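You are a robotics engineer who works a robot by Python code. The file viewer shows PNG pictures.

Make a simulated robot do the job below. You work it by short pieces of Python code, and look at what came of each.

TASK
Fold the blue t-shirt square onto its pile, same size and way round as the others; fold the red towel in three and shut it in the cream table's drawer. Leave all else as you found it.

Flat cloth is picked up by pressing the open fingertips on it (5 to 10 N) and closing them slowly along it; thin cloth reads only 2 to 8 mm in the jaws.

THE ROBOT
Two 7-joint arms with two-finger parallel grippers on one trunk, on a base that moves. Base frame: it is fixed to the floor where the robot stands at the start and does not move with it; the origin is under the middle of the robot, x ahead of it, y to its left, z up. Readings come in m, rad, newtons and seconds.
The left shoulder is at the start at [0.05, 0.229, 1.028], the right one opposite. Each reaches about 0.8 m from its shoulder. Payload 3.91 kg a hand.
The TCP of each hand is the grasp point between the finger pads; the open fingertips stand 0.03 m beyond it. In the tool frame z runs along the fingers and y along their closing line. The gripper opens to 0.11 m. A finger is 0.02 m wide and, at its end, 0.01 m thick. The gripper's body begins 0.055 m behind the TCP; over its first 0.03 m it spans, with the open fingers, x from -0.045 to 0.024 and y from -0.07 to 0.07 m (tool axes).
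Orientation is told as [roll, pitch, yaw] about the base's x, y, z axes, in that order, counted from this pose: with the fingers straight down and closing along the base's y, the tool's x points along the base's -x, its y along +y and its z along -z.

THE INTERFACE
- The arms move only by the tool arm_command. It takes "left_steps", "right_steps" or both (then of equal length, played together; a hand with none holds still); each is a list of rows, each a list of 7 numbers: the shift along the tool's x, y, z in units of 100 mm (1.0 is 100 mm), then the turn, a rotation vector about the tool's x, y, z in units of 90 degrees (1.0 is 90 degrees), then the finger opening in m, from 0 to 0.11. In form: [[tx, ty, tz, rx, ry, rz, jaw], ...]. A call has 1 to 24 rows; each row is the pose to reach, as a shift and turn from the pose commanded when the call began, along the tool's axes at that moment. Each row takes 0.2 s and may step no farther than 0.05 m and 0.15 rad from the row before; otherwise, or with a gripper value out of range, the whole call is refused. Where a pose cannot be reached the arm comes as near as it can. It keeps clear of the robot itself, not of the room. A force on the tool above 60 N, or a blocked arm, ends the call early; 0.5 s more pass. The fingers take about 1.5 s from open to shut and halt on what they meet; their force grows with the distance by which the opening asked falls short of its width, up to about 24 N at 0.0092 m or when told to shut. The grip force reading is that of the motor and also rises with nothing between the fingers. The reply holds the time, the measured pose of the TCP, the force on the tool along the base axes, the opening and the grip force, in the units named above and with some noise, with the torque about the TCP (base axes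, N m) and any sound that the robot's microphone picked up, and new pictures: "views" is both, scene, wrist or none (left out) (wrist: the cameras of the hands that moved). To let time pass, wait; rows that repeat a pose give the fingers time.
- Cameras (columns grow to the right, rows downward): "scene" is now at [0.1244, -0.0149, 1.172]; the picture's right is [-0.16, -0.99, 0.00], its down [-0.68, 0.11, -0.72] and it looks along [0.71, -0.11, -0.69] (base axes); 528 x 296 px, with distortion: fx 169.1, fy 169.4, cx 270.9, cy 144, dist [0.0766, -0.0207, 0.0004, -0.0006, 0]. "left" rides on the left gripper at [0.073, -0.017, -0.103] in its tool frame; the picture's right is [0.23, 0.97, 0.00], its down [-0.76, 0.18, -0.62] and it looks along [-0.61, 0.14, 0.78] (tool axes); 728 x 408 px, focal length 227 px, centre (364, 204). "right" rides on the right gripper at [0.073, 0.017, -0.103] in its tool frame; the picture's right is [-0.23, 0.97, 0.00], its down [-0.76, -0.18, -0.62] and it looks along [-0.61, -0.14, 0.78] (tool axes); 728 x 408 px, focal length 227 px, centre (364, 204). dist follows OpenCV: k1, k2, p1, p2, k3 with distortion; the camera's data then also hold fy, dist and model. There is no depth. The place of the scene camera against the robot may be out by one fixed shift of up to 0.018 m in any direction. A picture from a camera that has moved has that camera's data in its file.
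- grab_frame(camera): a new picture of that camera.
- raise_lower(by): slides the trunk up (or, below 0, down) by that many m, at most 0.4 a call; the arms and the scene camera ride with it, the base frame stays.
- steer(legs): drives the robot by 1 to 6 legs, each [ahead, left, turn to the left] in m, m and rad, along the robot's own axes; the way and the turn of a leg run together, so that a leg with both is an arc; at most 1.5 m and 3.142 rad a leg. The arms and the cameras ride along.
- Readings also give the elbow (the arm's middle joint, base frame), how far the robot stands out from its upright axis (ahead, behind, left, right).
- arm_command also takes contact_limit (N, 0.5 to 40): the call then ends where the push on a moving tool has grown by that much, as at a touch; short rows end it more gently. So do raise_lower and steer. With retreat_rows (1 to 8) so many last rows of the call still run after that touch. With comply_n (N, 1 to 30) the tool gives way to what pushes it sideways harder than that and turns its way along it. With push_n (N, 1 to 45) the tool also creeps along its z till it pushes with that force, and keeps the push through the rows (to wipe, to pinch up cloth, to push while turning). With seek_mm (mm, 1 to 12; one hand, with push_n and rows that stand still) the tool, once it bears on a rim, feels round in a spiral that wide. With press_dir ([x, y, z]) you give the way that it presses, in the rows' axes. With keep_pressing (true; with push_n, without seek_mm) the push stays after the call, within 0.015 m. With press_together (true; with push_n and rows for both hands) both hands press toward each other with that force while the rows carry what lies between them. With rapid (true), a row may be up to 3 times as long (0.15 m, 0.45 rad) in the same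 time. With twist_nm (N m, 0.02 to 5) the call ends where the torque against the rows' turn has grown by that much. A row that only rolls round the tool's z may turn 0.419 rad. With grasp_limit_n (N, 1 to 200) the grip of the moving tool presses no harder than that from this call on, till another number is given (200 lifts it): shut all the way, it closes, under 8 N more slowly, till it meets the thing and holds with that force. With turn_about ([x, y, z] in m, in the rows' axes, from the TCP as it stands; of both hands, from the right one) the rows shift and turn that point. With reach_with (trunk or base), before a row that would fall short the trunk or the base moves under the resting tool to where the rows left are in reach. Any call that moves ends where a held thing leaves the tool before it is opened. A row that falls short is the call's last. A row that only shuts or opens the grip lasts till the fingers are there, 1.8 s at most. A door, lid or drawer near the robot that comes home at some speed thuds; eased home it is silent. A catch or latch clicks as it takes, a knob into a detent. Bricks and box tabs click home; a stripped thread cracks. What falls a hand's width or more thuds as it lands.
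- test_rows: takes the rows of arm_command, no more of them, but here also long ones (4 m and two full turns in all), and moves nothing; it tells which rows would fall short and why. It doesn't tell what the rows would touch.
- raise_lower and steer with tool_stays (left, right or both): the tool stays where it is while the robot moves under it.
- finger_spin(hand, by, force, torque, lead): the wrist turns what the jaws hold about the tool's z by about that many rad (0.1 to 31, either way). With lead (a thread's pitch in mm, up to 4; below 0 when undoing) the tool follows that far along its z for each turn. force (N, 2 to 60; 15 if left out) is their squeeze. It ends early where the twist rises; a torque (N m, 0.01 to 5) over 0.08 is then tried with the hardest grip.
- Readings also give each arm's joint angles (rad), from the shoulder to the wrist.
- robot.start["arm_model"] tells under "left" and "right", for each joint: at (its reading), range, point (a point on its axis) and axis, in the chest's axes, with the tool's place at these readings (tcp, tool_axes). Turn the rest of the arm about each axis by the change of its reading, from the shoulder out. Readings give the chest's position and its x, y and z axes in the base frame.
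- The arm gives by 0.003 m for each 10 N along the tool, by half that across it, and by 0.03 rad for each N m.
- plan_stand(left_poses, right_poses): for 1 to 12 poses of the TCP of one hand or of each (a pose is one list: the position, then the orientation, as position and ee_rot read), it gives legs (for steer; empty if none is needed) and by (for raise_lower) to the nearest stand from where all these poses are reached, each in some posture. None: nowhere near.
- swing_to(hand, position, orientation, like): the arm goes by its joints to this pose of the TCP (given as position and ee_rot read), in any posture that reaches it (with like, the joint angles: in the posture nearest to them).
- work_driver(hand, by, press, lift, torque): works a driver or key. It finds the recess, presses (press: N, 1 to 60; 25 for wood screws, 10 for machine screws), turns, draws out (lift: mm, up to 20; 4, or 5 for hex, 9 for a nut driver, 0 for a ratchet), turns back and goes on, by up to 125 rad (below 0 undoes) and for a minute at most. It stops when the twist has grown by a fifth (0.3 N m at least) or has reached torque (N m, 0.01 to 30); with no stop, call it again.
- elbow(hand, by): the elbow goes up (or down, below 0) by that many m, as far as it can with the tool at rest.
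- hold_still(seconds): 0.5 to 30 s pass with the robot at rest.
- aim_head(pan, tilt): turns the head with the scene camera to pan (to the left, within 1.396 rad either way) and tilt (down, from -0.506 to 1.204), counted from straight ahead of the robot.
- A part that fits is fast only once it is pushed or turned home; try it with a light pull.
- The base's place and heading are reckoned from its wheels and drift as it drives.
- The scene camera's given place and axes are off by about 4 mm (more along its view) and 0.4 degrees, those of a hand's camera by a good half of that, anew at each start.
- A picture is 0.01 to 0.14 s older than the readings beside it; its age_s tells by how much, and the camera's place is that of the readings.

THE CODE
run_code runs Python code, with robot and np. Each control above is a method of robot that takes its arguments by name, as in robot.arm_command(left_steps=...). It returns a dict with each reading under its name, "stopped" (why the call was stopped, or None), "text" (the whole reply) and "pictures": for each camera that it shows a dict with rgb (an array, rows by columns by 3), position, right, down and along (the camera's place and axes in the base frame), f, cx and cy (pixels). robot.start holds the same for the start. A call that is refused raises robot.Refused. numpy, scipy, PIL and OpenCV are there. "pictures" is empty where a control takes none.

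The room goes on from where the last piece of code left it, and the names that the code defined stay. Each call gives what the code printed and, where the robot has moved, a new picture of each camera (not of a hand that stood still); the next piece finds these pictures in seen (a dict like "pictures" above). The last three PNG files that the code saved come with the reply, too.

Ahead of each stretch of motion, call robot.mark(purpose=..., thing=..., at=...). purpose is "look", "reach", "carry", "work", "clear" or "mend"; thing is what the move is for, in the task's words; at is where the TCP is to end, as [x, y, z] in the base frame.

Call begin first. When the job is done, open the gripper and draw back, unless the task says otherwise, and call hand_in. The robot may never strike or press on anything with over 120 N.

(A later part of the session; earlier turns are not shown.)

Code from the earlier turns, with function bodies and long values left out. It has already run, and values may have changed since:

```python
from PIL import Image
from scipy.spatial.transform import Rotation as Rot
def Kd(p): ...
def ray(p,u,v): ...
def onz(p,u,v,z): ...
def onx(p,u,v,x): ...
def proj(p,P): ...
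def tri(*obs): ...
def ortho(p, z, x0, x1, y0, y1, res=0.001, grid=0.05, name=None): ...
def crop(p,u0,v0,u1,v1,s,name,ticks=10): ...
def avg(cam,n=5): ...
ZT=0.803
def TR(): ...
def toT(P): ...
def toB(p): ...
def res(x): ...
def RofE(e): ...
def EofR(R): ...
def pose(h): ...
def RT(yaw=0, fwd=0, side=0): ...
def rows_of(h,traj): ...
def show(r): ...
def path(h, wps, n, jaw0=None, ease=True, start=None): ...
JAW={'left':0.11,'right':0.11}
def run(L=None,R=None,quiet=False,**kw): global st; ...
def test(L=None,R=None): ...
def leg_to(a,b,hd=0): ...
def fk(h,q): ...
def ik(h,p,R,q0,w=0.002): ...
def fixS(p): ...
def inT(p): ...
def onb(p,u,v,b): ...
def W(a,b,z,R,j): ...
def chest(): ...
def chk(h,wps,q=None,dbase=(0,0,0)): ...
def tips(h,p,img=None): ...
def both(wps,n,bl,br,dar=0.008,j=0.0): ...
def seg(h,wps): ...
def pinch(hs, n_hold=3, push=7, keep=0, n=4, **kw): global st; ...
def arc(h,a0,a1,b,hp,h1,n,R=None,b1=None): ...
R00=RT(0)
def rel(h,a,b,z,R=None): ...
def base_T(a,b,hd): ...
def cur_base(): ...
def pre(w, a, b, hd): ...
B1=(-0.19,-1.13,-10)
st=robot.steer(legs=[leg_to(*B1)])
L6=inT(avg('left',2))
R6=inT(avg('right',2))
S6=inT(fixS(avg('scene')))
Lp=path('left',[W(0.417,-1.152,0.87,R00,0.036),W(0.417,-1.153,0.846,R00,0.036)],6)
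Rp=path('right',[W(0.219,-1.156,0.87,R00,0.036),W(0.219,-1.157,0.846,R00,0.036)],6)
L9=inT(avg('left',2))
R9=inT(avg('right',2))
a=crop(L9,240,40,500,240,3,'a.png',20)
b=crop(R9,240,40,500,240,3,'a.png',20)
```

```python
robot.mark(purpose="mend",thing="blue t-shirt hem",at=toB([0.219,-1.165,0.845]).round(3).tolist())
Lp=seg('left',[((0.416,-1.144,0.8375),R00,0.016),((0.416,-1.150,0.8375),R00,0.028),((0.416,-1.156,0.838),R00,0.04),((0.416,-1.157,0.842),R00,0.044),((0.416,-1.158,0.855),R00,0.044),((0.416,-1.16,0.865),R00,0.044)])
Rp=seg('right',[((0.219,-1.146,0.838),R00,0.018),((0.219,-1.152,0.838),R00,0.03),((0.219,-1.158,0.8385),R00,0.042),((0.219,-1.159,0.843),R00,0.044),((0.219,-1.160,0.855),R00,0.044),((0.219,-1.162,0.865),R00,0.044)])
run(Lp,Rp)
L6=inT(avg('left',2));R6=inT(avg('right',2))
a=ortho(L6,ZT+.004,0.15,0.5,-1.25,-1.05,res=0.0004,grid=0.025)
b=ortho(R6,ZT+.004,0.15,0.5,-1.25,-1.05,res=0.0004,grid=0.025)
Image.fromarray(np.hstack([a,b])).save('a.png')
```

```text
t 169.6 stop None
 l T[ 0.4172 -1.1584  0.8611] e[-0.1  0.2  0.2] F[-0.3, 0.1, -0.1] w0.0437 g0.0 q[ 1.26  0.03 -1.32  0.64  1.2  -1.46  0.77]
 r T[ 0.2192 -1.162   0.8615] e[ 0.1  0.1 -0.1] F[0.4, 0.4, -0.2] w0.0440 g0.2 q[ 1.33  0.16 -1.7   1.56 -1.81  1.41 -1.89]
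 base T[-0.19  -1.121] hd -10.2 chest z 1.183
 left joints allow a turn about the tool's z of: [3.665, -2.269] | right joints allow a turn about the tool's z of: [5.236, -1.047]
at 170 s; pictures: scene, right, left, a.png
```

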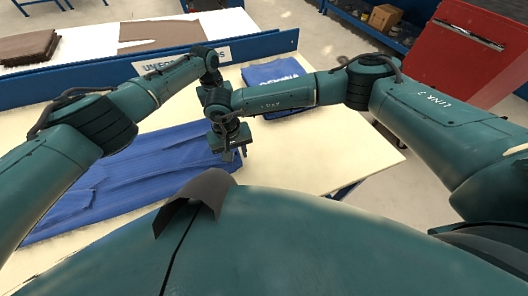

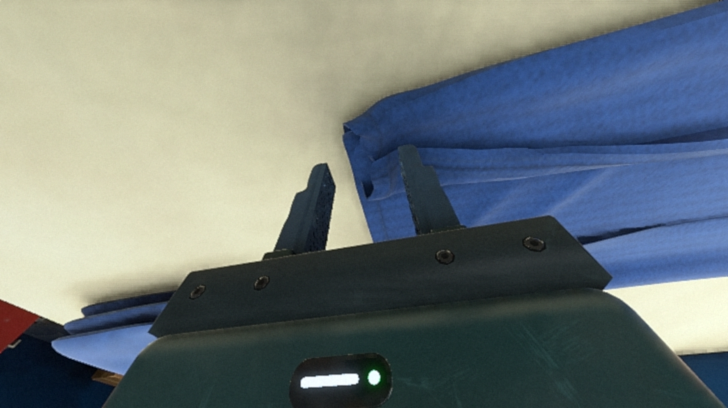

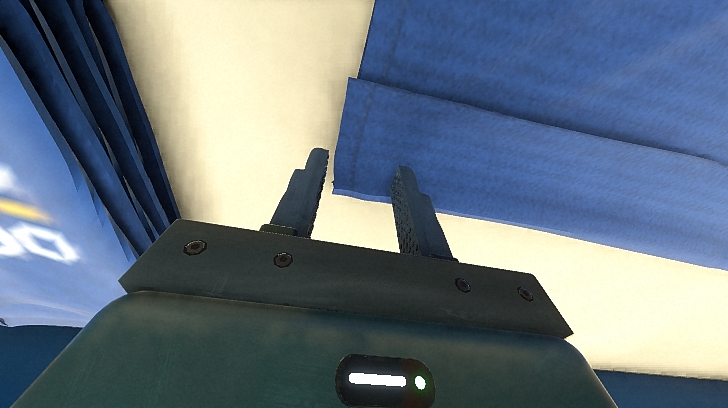

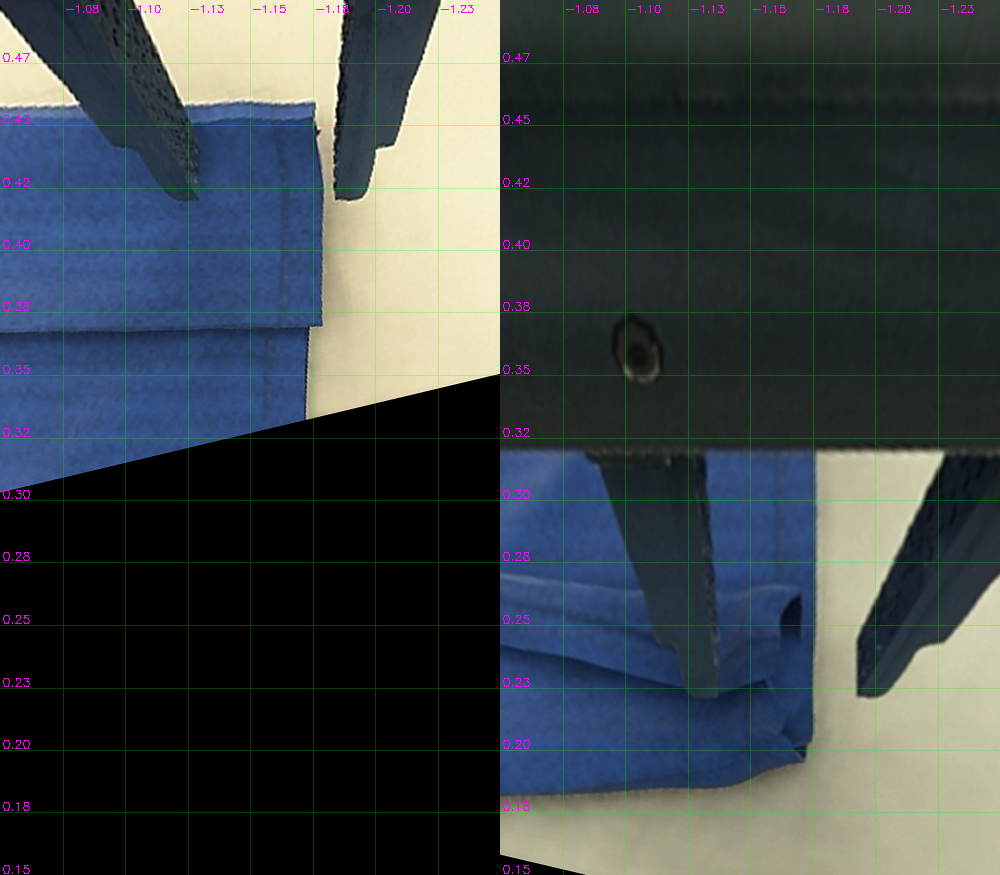

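```python
def edge_pose(tip,w,dh,sgn,yaw=0):
    # tip: table-frame point of the fixed (inner) fingertip; sgn=+1 if it is the tool's +y finger
    th=np.degrees(np.arcsin(min(dh/(max(w,0.013)+0.005),0.45)))
    R=RT(yaw)@Rot.from_euler('x',-sgn*th,degrees=True).as_matrix()
    return (toB(tip)-R@np.array([0,sgn*w/2,0.03]),R)
def edge_pinch(spec,w0=0.04,push=7,n=4,n_hold=4):
    # spec: hand -> (dh, sgn, yaw); starts from where the hand stands
    global st
    a={}
    for h,(dh,sgn,yaw) in spec.items():
        p0,R0=edge_pose([0,0,0],w0,dh,sgn,yaw)
        js=[w0]*n_hold+list(np.linspace(w0,0.016,n+1)[1:])+[0.0,0.0];rows=[]
        for j in js:
            p,R=edge_pose([0,0,0],max(j,0.010),dh,sgn,yaw)
            rows.append([float(x) for x in np.r_[R0.T@(p-p0)/0.1,Rot.from_matrix(R0.T@R).as_rotvec()/(np.pi/2),j]])
        a[h+'_steps']=rows;JAW[h]=0.0
    st=robot.arm_command(**a,push_n=push);show(st)
pl=edge_pose([0.414,-1.143,ZT+0.012],0.04,0.0035,1);pr=edge_pose([0.222,-1.140,ZT+0.014],0.04,0.005,1)
print(toT(pl[0]),(TR().T@pl[1]).round(2))
Lp=path('left',[(pl[0],pl[1],0.04)],4);Rp=path('right',[(pr[0],pr[1],0.04)],4)
e1=edge_pose([0.414,-1.143,ZT+0.003],0.01,0.0035,1)
test(Lp+[(e1[0],e1[1],0.04)],Rp+Rp[-1:])
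```

```text
[ 0.414      -1.16527275  0.84335357] [[-1.   -0.    0.  ]
 [-0.    1.    0.08]
 [ 0.    0.08 -1.  ]]
every row is in reach
at 170 s; pictures: scene
```

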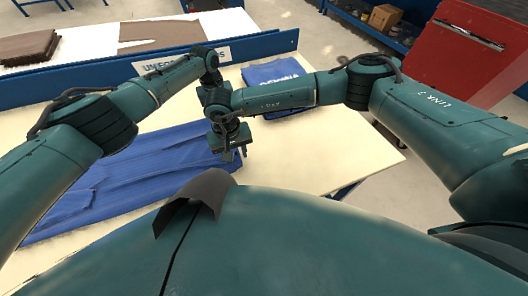

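```python
run(Lp,Rp)
edge_pinch({'left':(0.0035,1,0),'right':(0.005,1,0)})
L9=inT(avg('left',2));R9=inT(avg('right',2))
a=crop(L9,240,40,500,240,3,'a.png',20);b=crop(R9,240,40,500,240,3,'a.png',20)
Image.fromarray(np.hstack([a,b])).save('a.png')
```

```text
t 170.9 stop None
 l T[ 0.4131 -1.1649  0.8438] e[ 4.6  0.2 -0.1] F[-0.7, 0.2, 0.1] w0.0406 g0.0 q[ 1.26 -0.08 -1.36  0.48  1.16 -1.45  0.74]
 r T[ 0.2216 -1.1629  0.8447] e[ 6.4  0.2 -0. ] F[0.2, 0.3, -0.3] w0.0411 g0.1 q[ 1.27  0.22 -1.68  1.56 -1.82  1.3  -1.95]
 base T[-0.19  -1.121] hd -10.2 chest z 1.183
 left joints allow a turn about the tool's z of: [3.665, -2.269] | right joints allow a turn about the tool's z of: [5.585, -1.047]
t 173.3 stop None
 l T[ 0.413  -1.1532  0.8332] e[11.5 -0.4 -0.2] F[-0.9, -1.2, 5.7] w0.0075 g4.8 q[ 1.26 -0.19 -1.4   0.28  1.1  -1.46  0.68]
 r T[ 0.2223 -1.1511  0.834 ] e[16.2  0.1  0.1] F[-0.5, -1.5, 5.4] w0.0060 g17.0 q[ 1.2   0.27 -1.63  1.56 -1.8   1.16 -2.02]
 base T[-0.19  -1.121] hd -10.2 chest z 1.183
 left joints allow a turn about the tool's z of: [3.665, -2.443] | right joints allow a turn about the tool's z of: [5.585, -0.873]
at 173 s; pictures: scene, right, left, a.png
```

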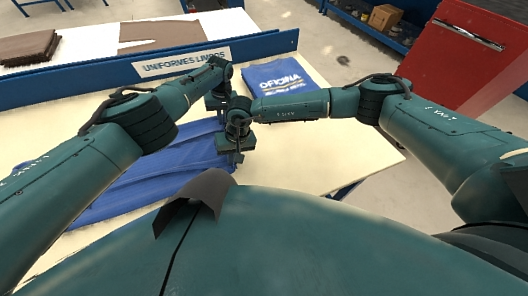

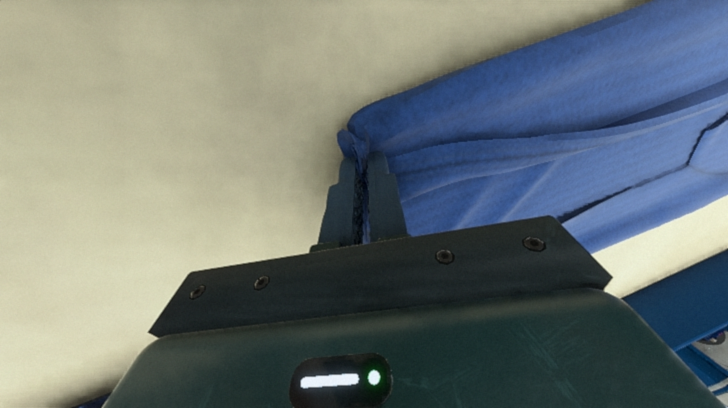

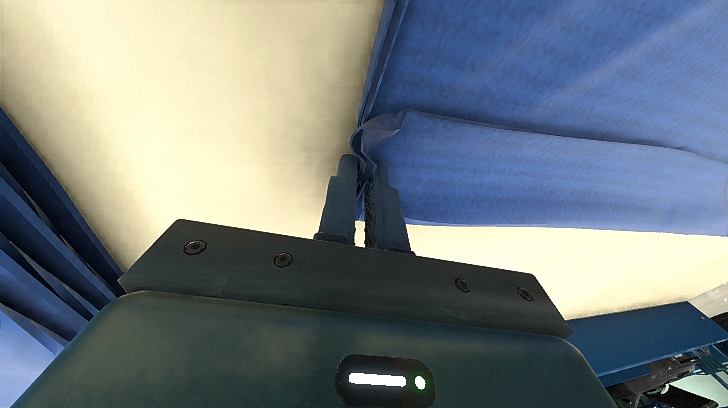

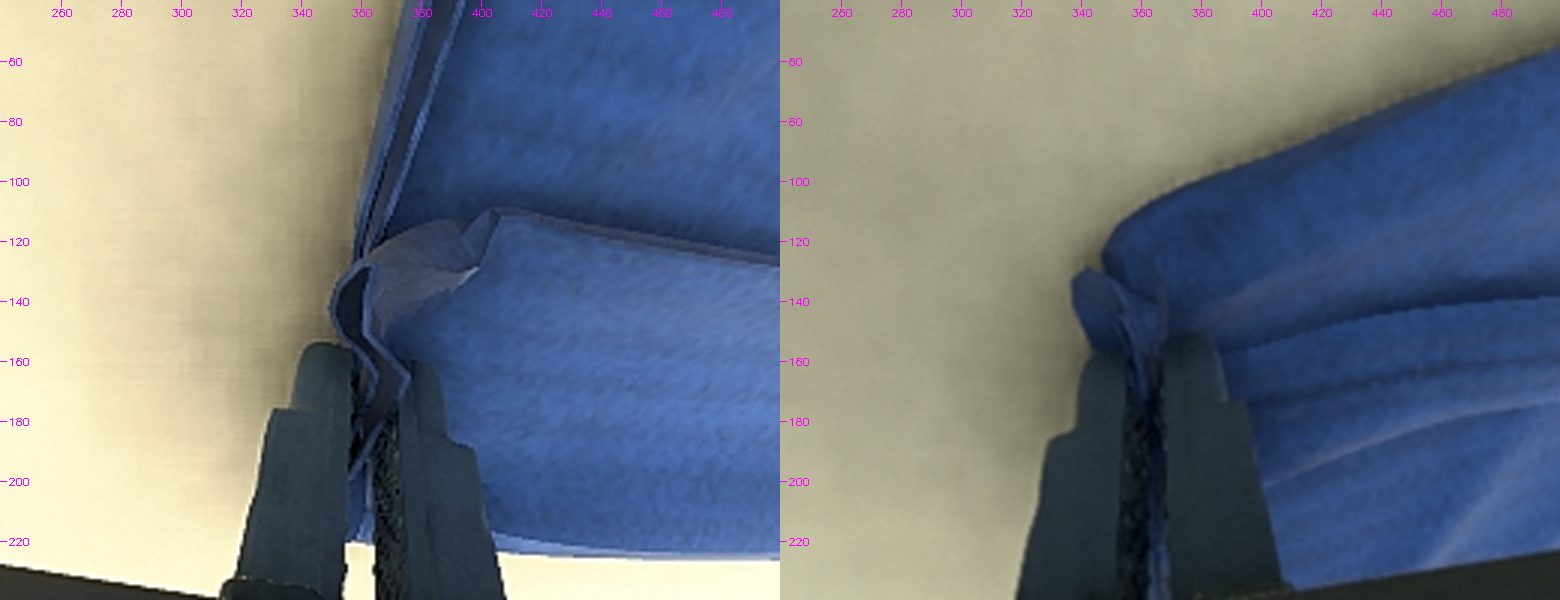

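```python
robot.mark(purpose="work",thing="blue t-shirt hem",at=toB([0.222,-0.53,0.85]).round(3).tolist())
Lp=path('left',[W(0.413,-1.140,0.865,RT(0,0,8),0),W(0.413,-1.120,0.93,RT(0,0,3),0),W(0.413,-1.09,0.993,RT(0,0,-3),0)],9)
Rp=path('right',[W(0.222,-1.139,0.865,RT(0,0,11),0),W(0.221,-1.119,0.93,RT(0,0,4),0),W(0.221,-1.089,0.993,RT(0,0,-3),0)],9)
test(Lp,Rp);run(Lp,Rp)
```

```text
every row is in reach
t 175.6 stop None
 l T[ 0.4145 -1.0893  0.9898] e[-3.   0.6  0.2] F[-0.2, 0.3, -0.4] w0.0039 g23.7 q[ 1.37  0.34 -1.18  1.07  1.29 -1.72  0.85]
 r T[ 0.2211 -1.0886  0.9901] e[-3.3  0.1 -0. ] F[0.0, 0.2, -0.1] w0.0058 g17.1 q[ 1.55 -0.08 -1.55  1.42 -1.61  1.64 -1.81]
 base T[-0.19  -1.121] hd -10.2 chest z 1.182
 left joints allow a turn about the tool's z of: [3.84, -2.269] | right joints allow a turn about the tool's z of: [4.887, -1.047]
at 176 s; pictures: scene, right, left
```

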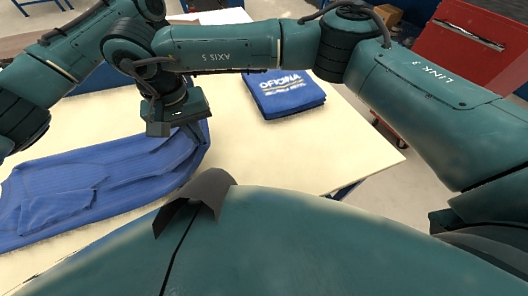

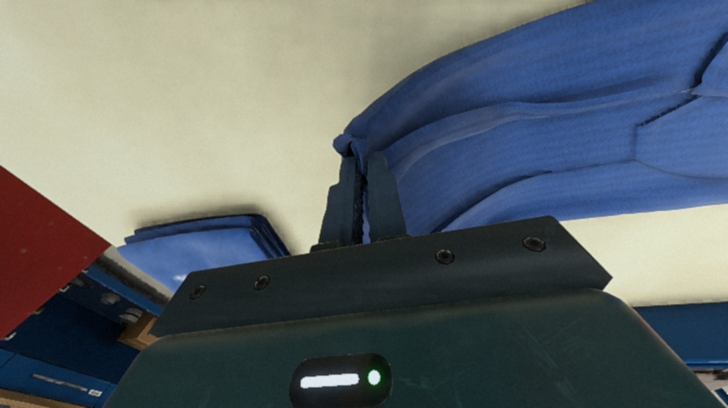

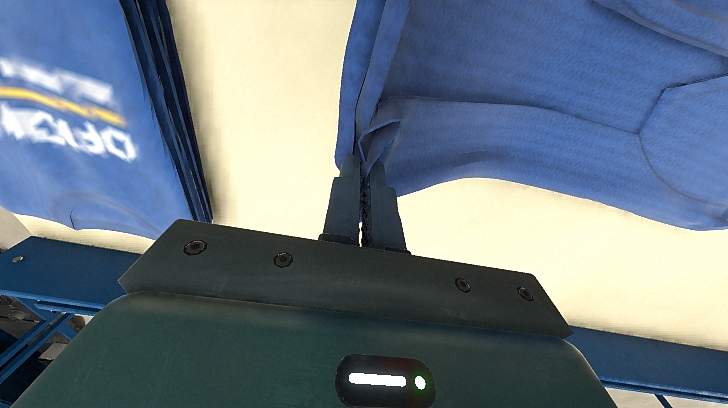

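```python
st=robot.steer(legs=[leg_to(-0.19,-0.63,-10.2)]);show(st)
L6=inT(avg('left',2));R6=inT(avg('right',2));S6=inT(fixS(avg('scene')))
a=ortho(L6,ZT+.004,0.1,0.55,-0.95,-0.4,res=0.0007,grid=0.025)
b=ortho(R6,ZT+.004,0.1,0.55,-0.95,-0.4,res=0.0007,grid=0.025)
Image.fromarray(np.hstack([a,b])).save('a.png')
ortho(S6,ZT+.004,0.0,0.6,-1.2,-0.2,res=0.0008,grid=0.05,name='b.png');
```

```text
t 181.0 stop None
 l T[ 0.4102 -0.5664  0.9896] e[-3.   0.6  1.1] F[-0.3, 0.0, -0.5] w0.0039 g23.9 q[ 1.37  0.34 -1.18  1.07  1.29 -1.72  0.85]
 r T[ 0.2167 -0.5693  0.9896] e[-3.3  0.1  0.9] F[0.4, 0.1, -0.5] w0.0058 g16.8 q[ 1.54 -0.08 -1.55  1.43 -1.61  1.64 -1.81]
 base T[-0.193 -0.607] hd -9.0 chest z 1.182
at 181 s; pictures: scene, right, left, a.png, b.png
```

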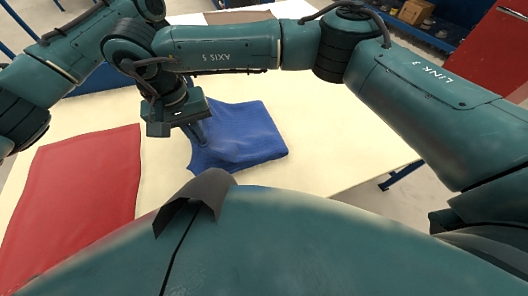

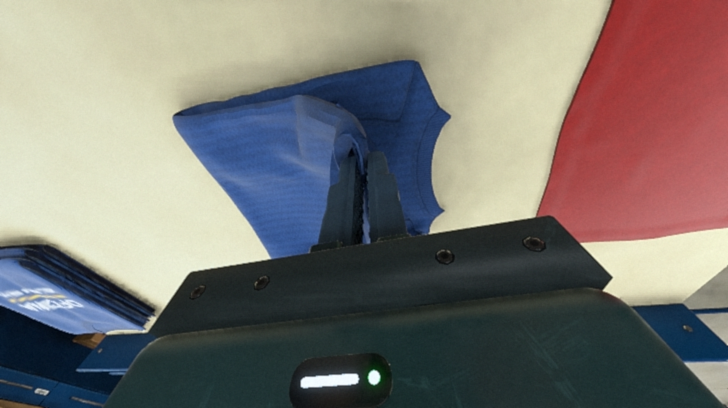

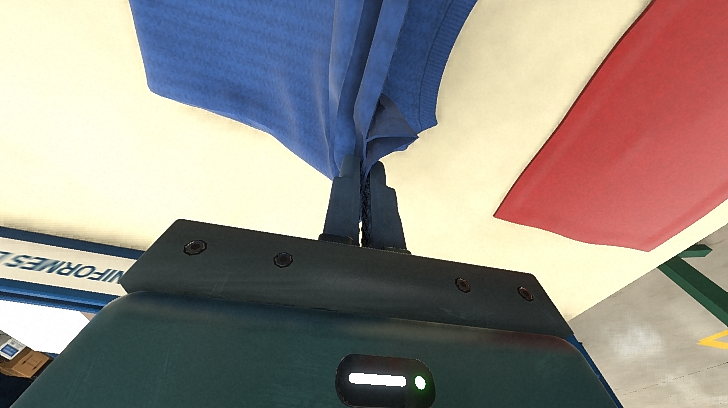

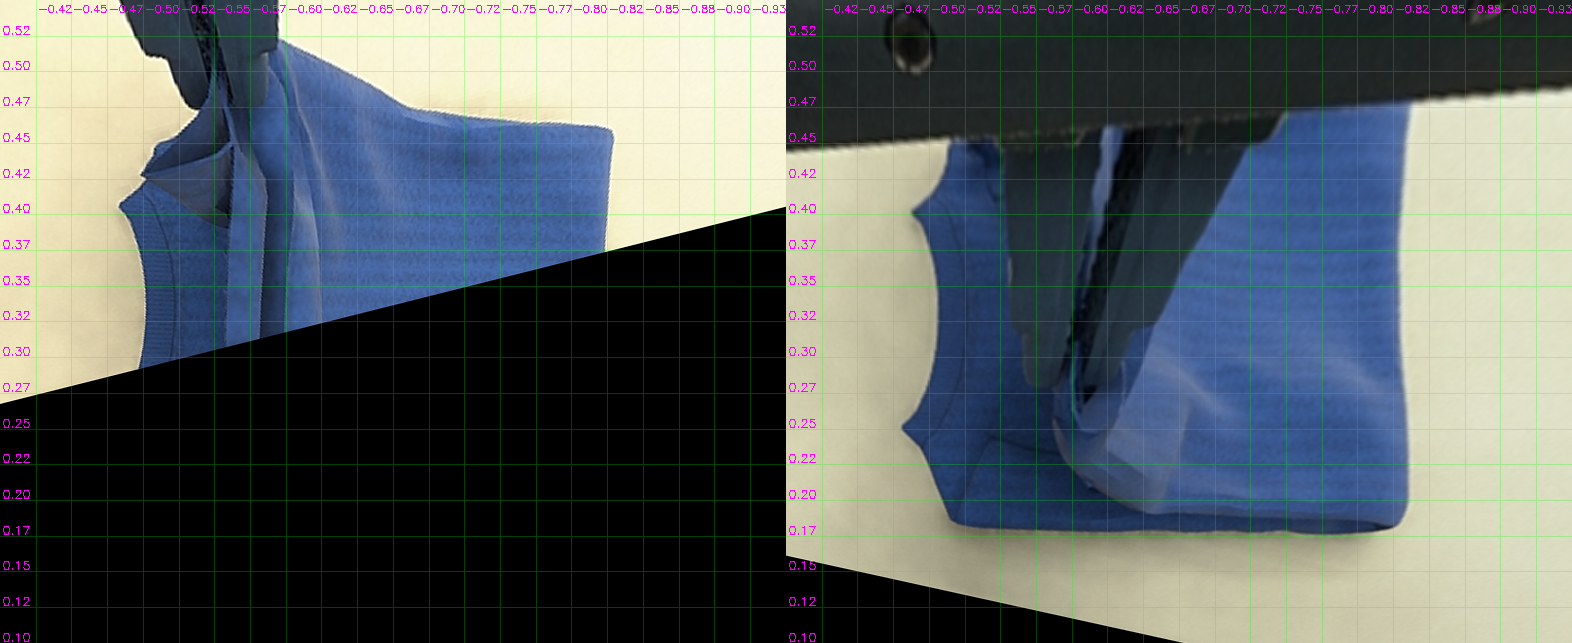

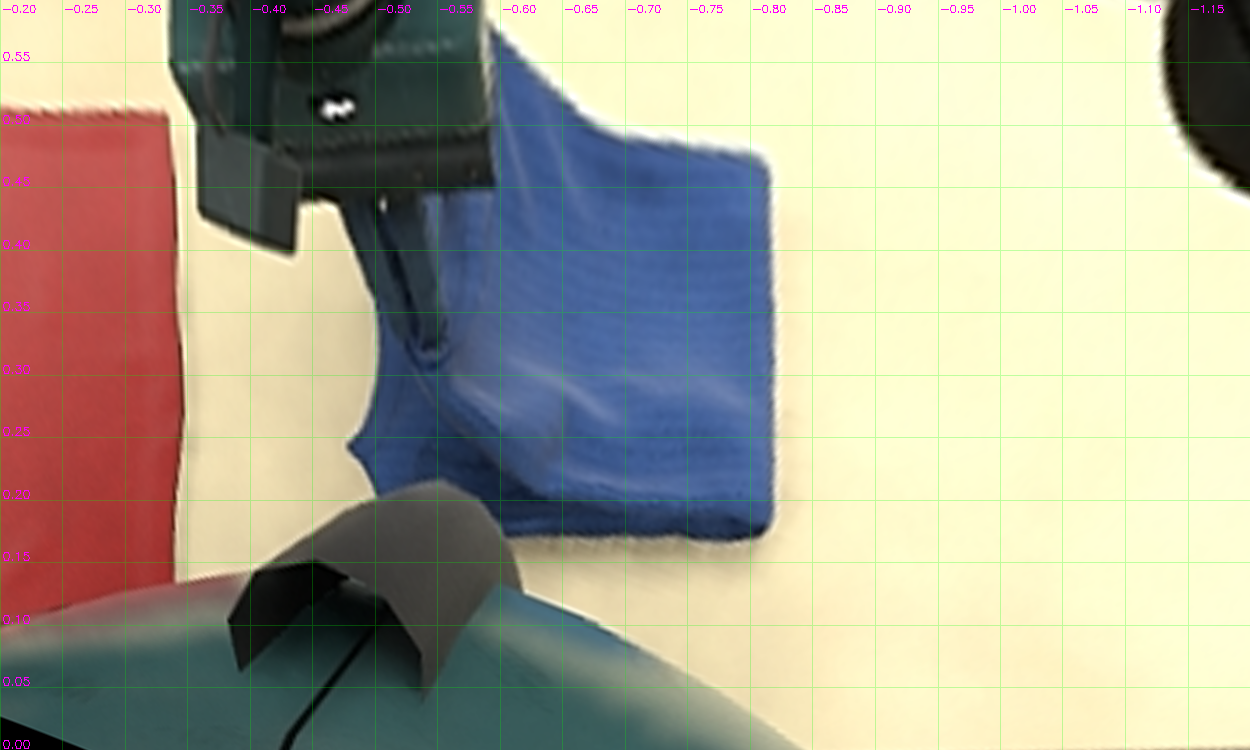

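```python
Lp=path('left',[W(0.413,-0.552,0.94,RT(0,0,-4),0),W(0.414,-0.533,0.885,RT(0,0,-5),0),W(0.414,-0.524,0.848,RT(0,0,-6),0)],10)
Rp=path('right',[W(0.217,-0.553,0.94,RT(0,0,-4),0),W(0.217,-0.534,0.885,RT(0,0,-5),0),W(0.217,-0.524,0.848,RT(0,0,-6),0)],10)
test(Lp,Rp);run(Lp,Rp)
L6=inT(avg('left',2));R6=inT(avg('right',2));S6=inT(fixS(avg('scene')))
a=ortho(L6,ZT+.006,0.15,0.5,-0.7,-0.43,res=0.0004,grid=0.025)
b=ortho(R6,ZT+.006,0.15,0.5,-0.7,-0.43,res=0.0004,grid=0.025)
Image.fromarray(np.hstack([a,b])).save('a.png')
ortho(S6,ZT+.008,0.1,0.55,-0.95,-0.35,res=0.0005,grid=0.05,name='b.png');
```

```text
every row is in reach
t 184.1 stop None
 l T[ 0.4138 -0.5243  0.8492] e[-5.8  0.1  0.2] F[-0.8, 0.3, 1.9] w0.0039 g23.8 q[ 1.13  0.41 -1.19  1.01  1.21 -1.45  0.69]
 r T[ 0.2167 -0.5247  0.8486] e[-5.8 -0.3 -0. ] F[1.0, 0.4, 0.6] w0.0058 g17.1 q[ 1.32 -0.29 -1.77  1.11 -1.77  1.45 -1.85]
 base T[-0.193 -0.607] hd -9.0 chest z 1.182
 left joints allow a turn about the tool's z of: [3.665, -2.443] | right joints allow a turn about the tool's z of: [5.061, -1.047]
at 184 s; pictures: scene, right, left, a.png, b.png
```

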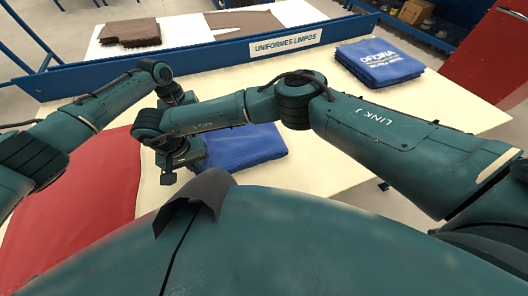

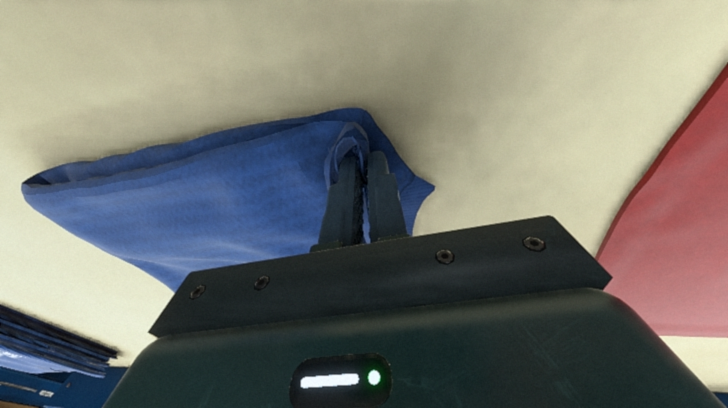

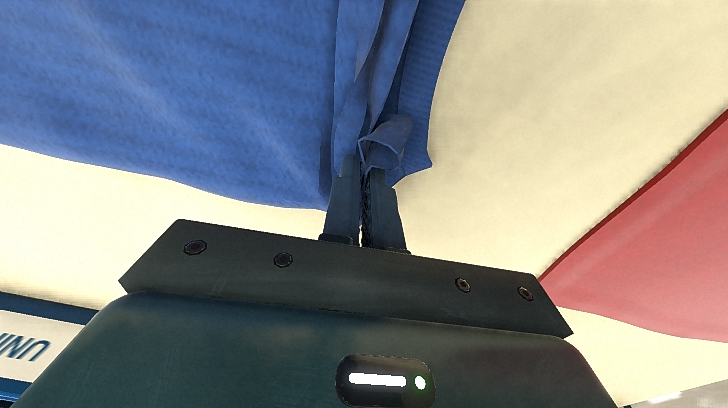

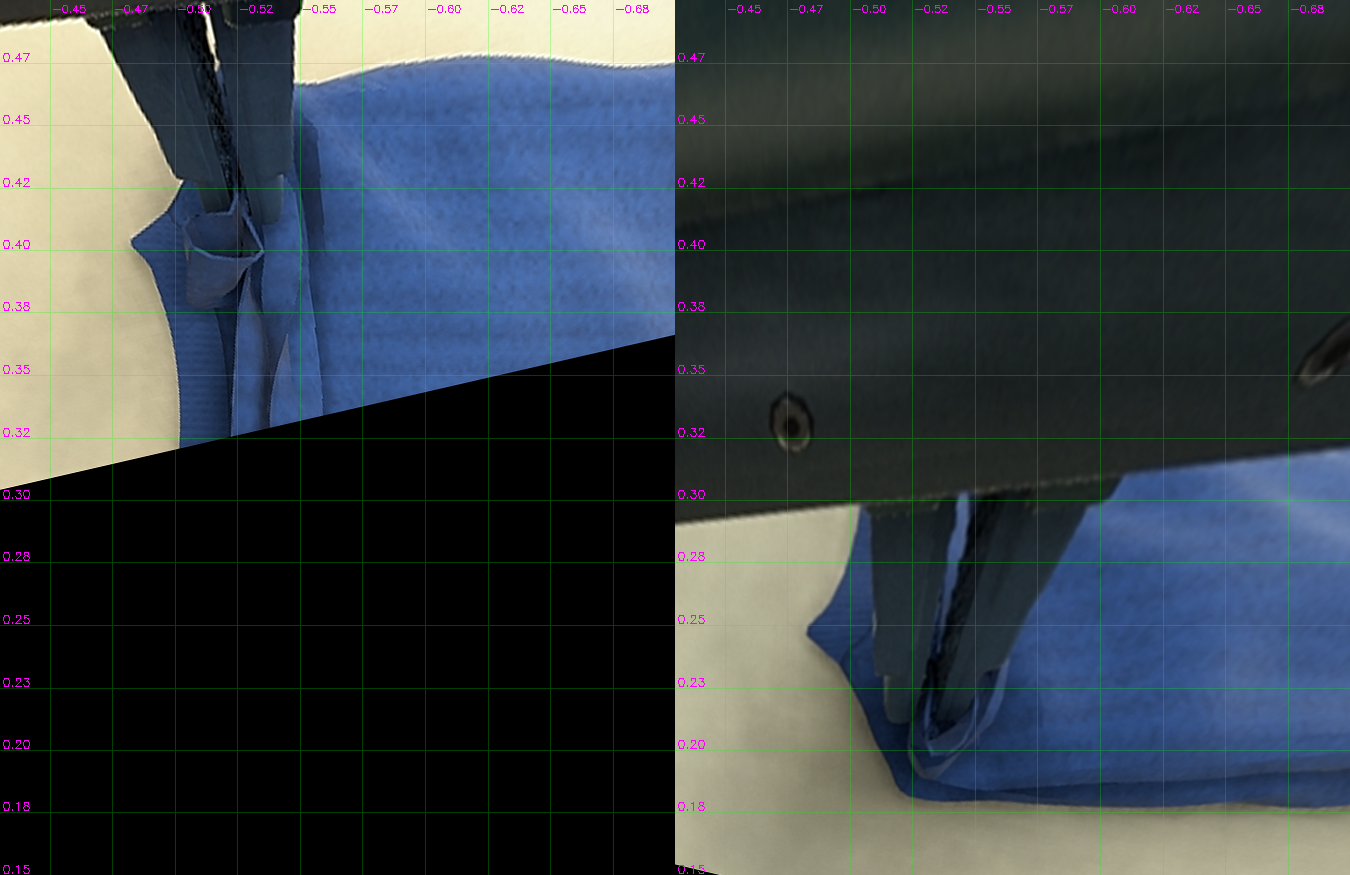

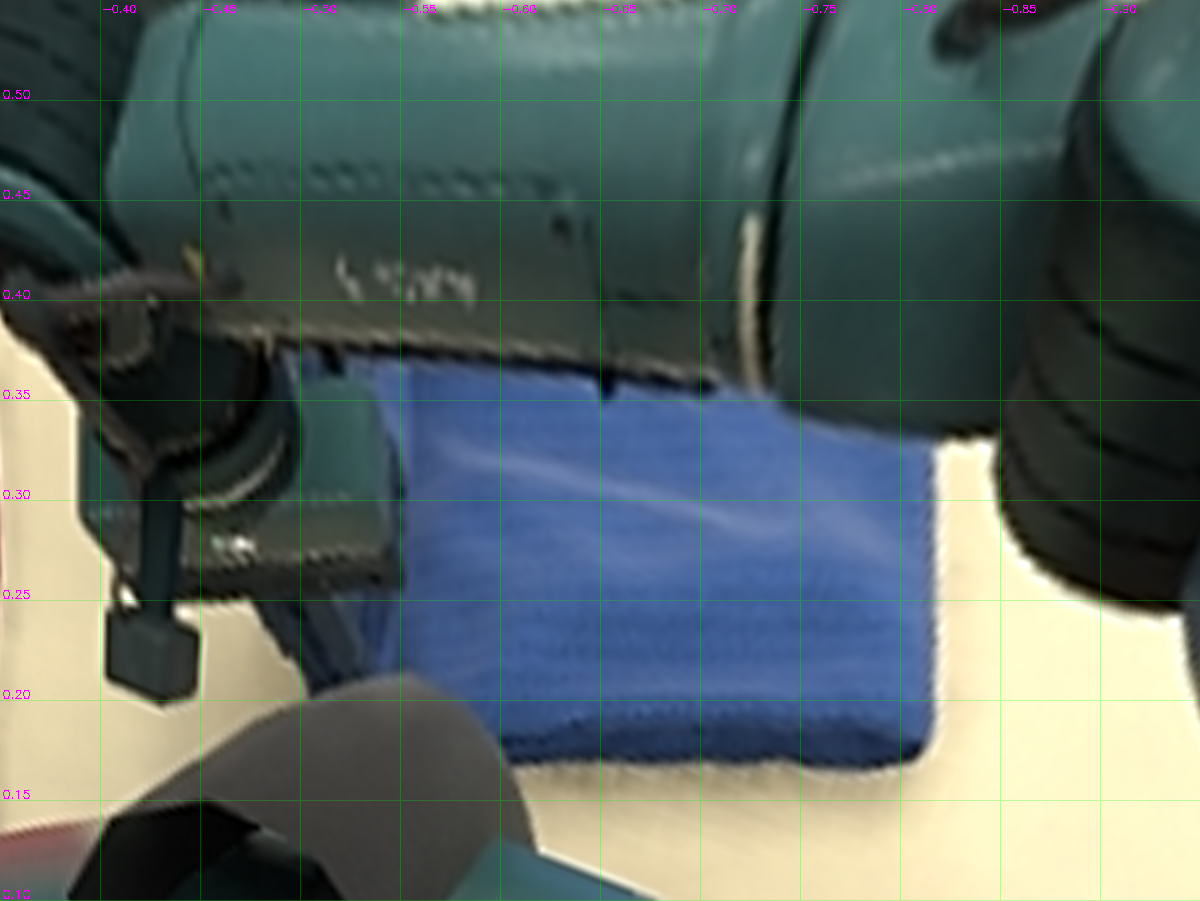

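```python
def tilt_pose(tip,w,side,fixed):
    # tip: table-frame point of fingertip 'fixed' (+1: the +y finger)
    R=RT(0,0,side);return (toB(tip)-R@np.array([0,fixed*w/2,0.03]),R,w)
for side in(-12,-18):
    print(side);test([tilt_pose([0.426,-0.492,ZT],0.045,side,1)],[tilt_pose([0.213,-0.495,ZT],0.045,side,1)])
print('handle',toT([0.6315,0.0812,0.7076]),toT([0.5626,-0.1773,0.707]))
```

```text
-12
every row is in reach
-18
right hand would fall short: row 1 (row 1: joint 2 at its end (1 is at the shoulder); short by 0.009 m and 0.087 rad; no clear posture reaches the last pose from here; it does with the base 0.071 m ahead and 0.071 to the left; it does with the tool turned by [0.244, -0.07, 0.0] rad about the base axes; with reach_with the robot looks for a place from which the rows are in reach)
handle [-0.03115554 -0.14010115  0.7076    ] [-0.02894606 -0.40761672  0.707     ]
at 184 s; pictures: scene
```

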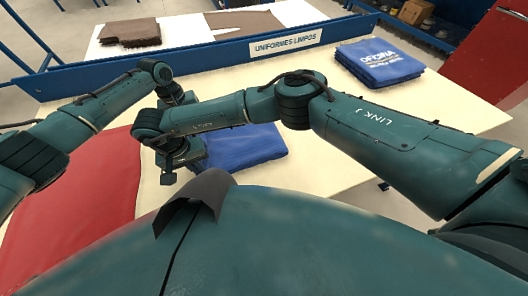

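```python
robot.mark(purpose="reach",thing="folded blue t-shirt",at=toB([0.213,-0.51,0.84]).round(3).tolist())
st=robot.steer(legs=[leg_to(-0.193,-0.575,-4)],tool_stays='both');show(st)
def op(a0,a1,bi):
    o=[]
    for k,(w,side,dz) in enumerate([(0.016,-6,0.017),(0.028,-7,0.018),(0.04,-9,0.019),(0.048,-12,0.019),(0.048,-15,0.019),(0.048,-17,0.020)]):
        o.append(tilt_pose([a0+(a1-a0)*max(0,k-1)/4,bi-0.0012*k,ZT+dz],w,side,-1))
    return o
Lp=op(0.414,0.425,-0.530);Rp=op(0.217,0.214,-0.532)
test(Lp,Rp);run(Lp,Rp)
L9=inT(avg('left',2));R9=inT(avg('right',2))
a=crop(L9,240,40,500,240,3,'a.png',20);b=crop(R9,240,40,500,240,3,'a.png',20)
Image.fromarray(np.hstack([a,b])).save('a.png')
a=ortho(L9,ZT+.003,0.15,0.5,-0.62,-0.43,res=0.0004,grid=0.025)
b=ortho(R9,ZT+.003,0.15,0.5,-0.62,-0.43,res=0.0004,grid=0.025)
Image.fromarray(np.hstack([a,b])).save('b.png')
```

```text
t 188.8 stop stopped in leg 1: the robot was blocked (trunk on something outside, left, 0.70 m up); the commanded pose is now the measured one
 l T[ 0.4137 -0.5228  0.8503] e[-5.6 -0.1  0.4] F[-0.7, -0.4, 0.3] w0.0039 g23.7 q[ 1.18  0.24 -1.22  0.86  1.2  -1.44  0.66]
 r T[ 0.2168 -0.5235  0.8492] e[-5.9  0.1 -0.1] F[0.4, -0.4, -0.2] w0.0058 g16.5 q[ 1.34 -0.14 -1.77  1.26 -1.76  1.45 -1.79]
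 base T[-0.194 -0.583] hd -5.9 chest z 1.181
 the trunk leant on something, up to 78 N | hardest press of base, trunk or arm so far: 78 N | stops so far: 1 | stopped in leg 1: the robot was blocked (trunk on something outside, left, 0.70 m up); the commanded pose is now the measured one
every row is in reach
t 191.4 stop None
 l T[ 0.425  -0.4999  0.8436] e[-17.4  -0.    0.2] F[0.0, 0.6, -0.2] w0.0483 g0.0 q[ 1.12  0.31 -1.11  0.83  1.32 -1.35  0.49]
 r T[ 0.2141 -0.5025  0.8447] e[-17.   -0.2   0.3] F[0.8, 0.1, 0.3] w0.0483 g0.0 q[ 1.33 -0.34 -1.84  1.02 -1.75  1.58 -1.82]
 base T[-0.192 -0.585] hd -5.5 chest z 1.182
 left joints allow a turn about the tool's z of: [3.491, -2.443] | right joints allow a turn about the tool's z of: [4.887, -1.047] | the trunk leant on something, up to 15 N | hardest press of base, trunk or arm so far: 78 N | stops so far: 1
at 191 s; hardest press of base, trunk or arm so far: 78 N; pictures: scene, right, left, a.png, b.png
```

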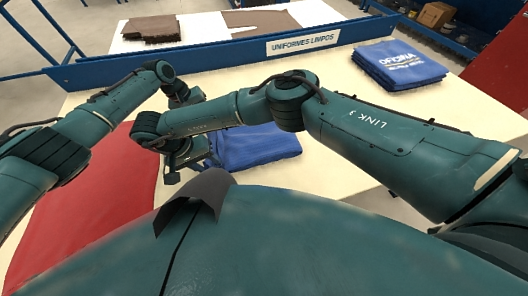

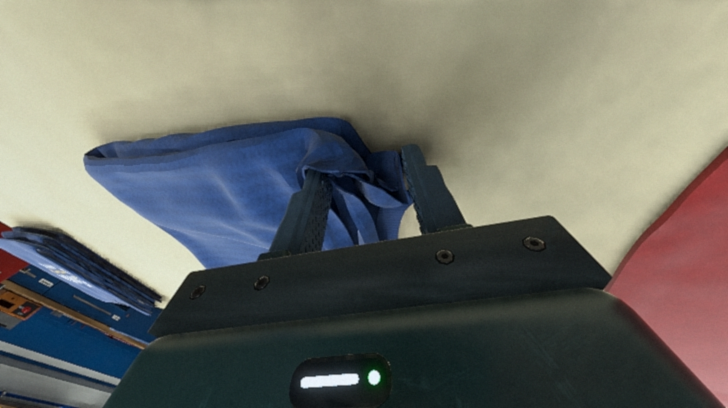

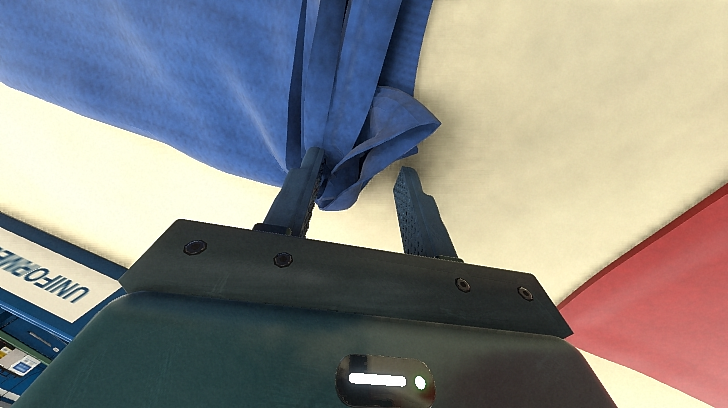

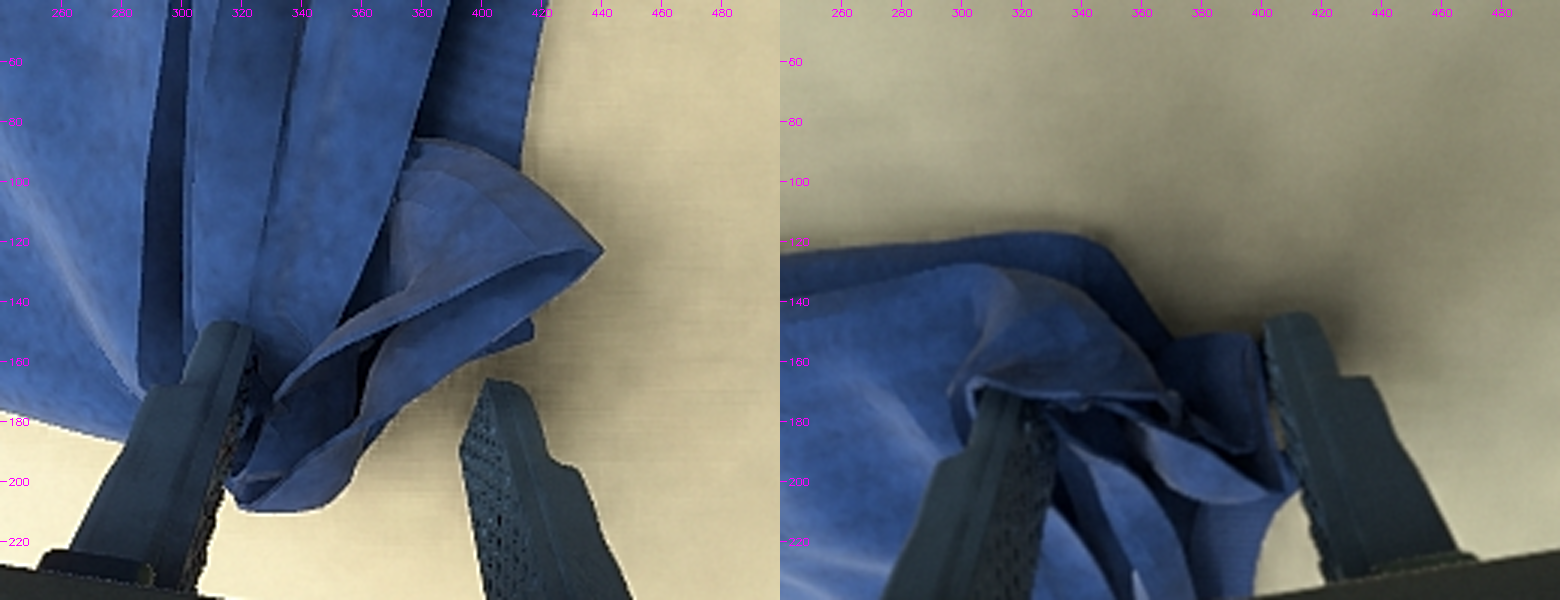

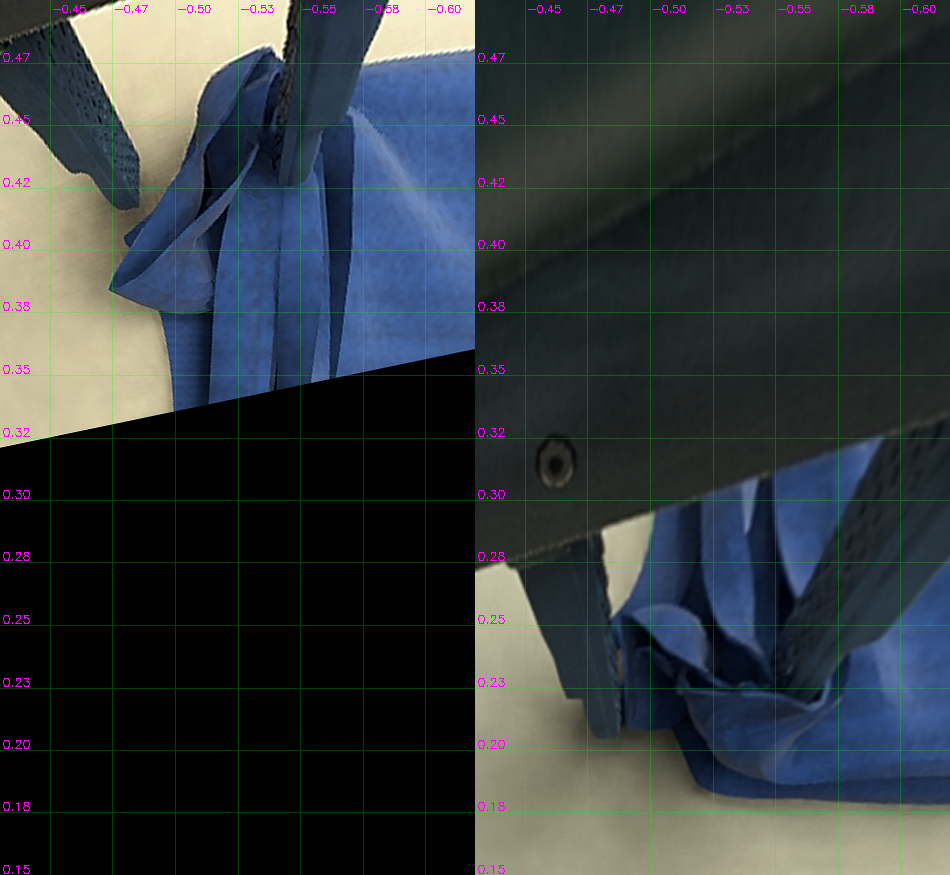

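```python
robot.mark(purpose="mend",thing="trunk clear of the drawer handle",at=st['right_position'])
st=robot.steer(legs=[[-0.004,-0.012,0]],tool_stays='both');show(st)
def slide_pinch(spec,push=6,n=5,n_hold=3,wend=0.016,rise=0.0025):
    # spec: hand -> sign of the fixed (inner) finger; the other fingertip runs level along the table
    global st
    a={}
    for h,sg in spec.items():
        p0,R0=pose(h);w0=JAW[h]
        yh=R0[:,1].copy();dz=yh[2];yh[2]=0
        js=[w0]*n_hold+list(np.linspace(w0,wend,n+1)[1:])+[0.0,0.0];rows=[]
        for j in js:
            d=(w0-max(j,wend-0.004))/2
            dp=sg*d*yh+np.array([0,0,-sg*d*dz+rise*d/((w0-wend+0.004)/2)])
            rows.append([float(x) for x in np.r_[R0.T@dp/0.1,0,0,0,j]])
        a[h+'_steps']=rows;JAW[h]=0.0
    st=robot.arm_command(**a,push_n=push);show(st)
```

```text
t 192.7 stop None
 l T[ 0.4256 -0.4986  0.8437] e[-17.4  -0.    0.2] F[0.1, 0.4, -0.3] w0.0483 g0.0 q[ 1.12  0.32 -1.1   0.79  1.32 -1.35  0.45]
 r T[ 0.2137 -0.5015  0.8446] e[-17.   -0.2   0.4] F[0.3, 0.3, 0.3] w0.0483 g0.1 q[ 1.32 -0.39 -1.84  0.94 -1.75  1.58 -1.86]
 base T[-0.2   -0.597] hd -5.5 chest z 1.181
 hardest press of base, trunk or arm so far: 78 N | stops so far: 1
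at 193 s; hardest press of base, trunk or arm so far: 78 N; pictures: scene
```

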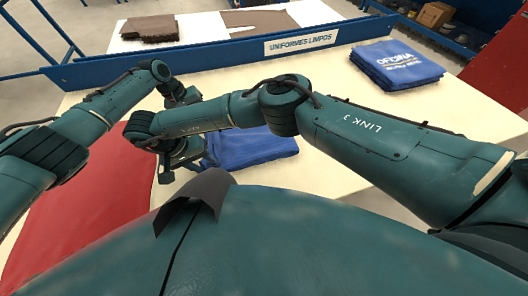

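```python
robot.mark(purpose="work",thing="folded blue t-shirt",at=toB([0.214,-0.52,0.836]).round(3).tolist())
slide_pinch({'left':-1,'right':-1})
L9=inT(avg('left',2));R9=inT(avg('right',2))
a=crop(L9,240,40,500,240,3,'a.png',20);b=crop(R9,240,40,500,240,3,'a.png',20)
Image.fromarray(np.hstack([a,b])).save('a.png')
```

```text
t 195.4 stop None
 l T[ 0.4257 -0.5178  0.8379] e[-17.5   0.    0.2] F[0.0, 1.7, 5.9] w0.0061 g17.4 q[ 1.12  0.26 -1.1   0.74  1.31 -1.33  0.45]
 r T[ 0.2137 -0.521   0.8353] e[-17.   -0.4   0.5] F[0.1, 0.9, 4.7] w0.0065 g19.8 q[ 1.32 -0.33 -1.86  1.02 -1.76  1.56 -1.84]
 base T[-0.2   -0.597] hd -5.5 chest z 1.182
 left joints allow a turn about the tool's z of: [3.316, -2.618] | right joints allow a turn about the tool's z of: [4.887, -1.047] | hardest press of base, trunk or arm so far: 78 N | stops so far: 1
at 195 s; hardest press of base, trunk or arm so far: 78 N; pictures: scene, right, left, a.png
```

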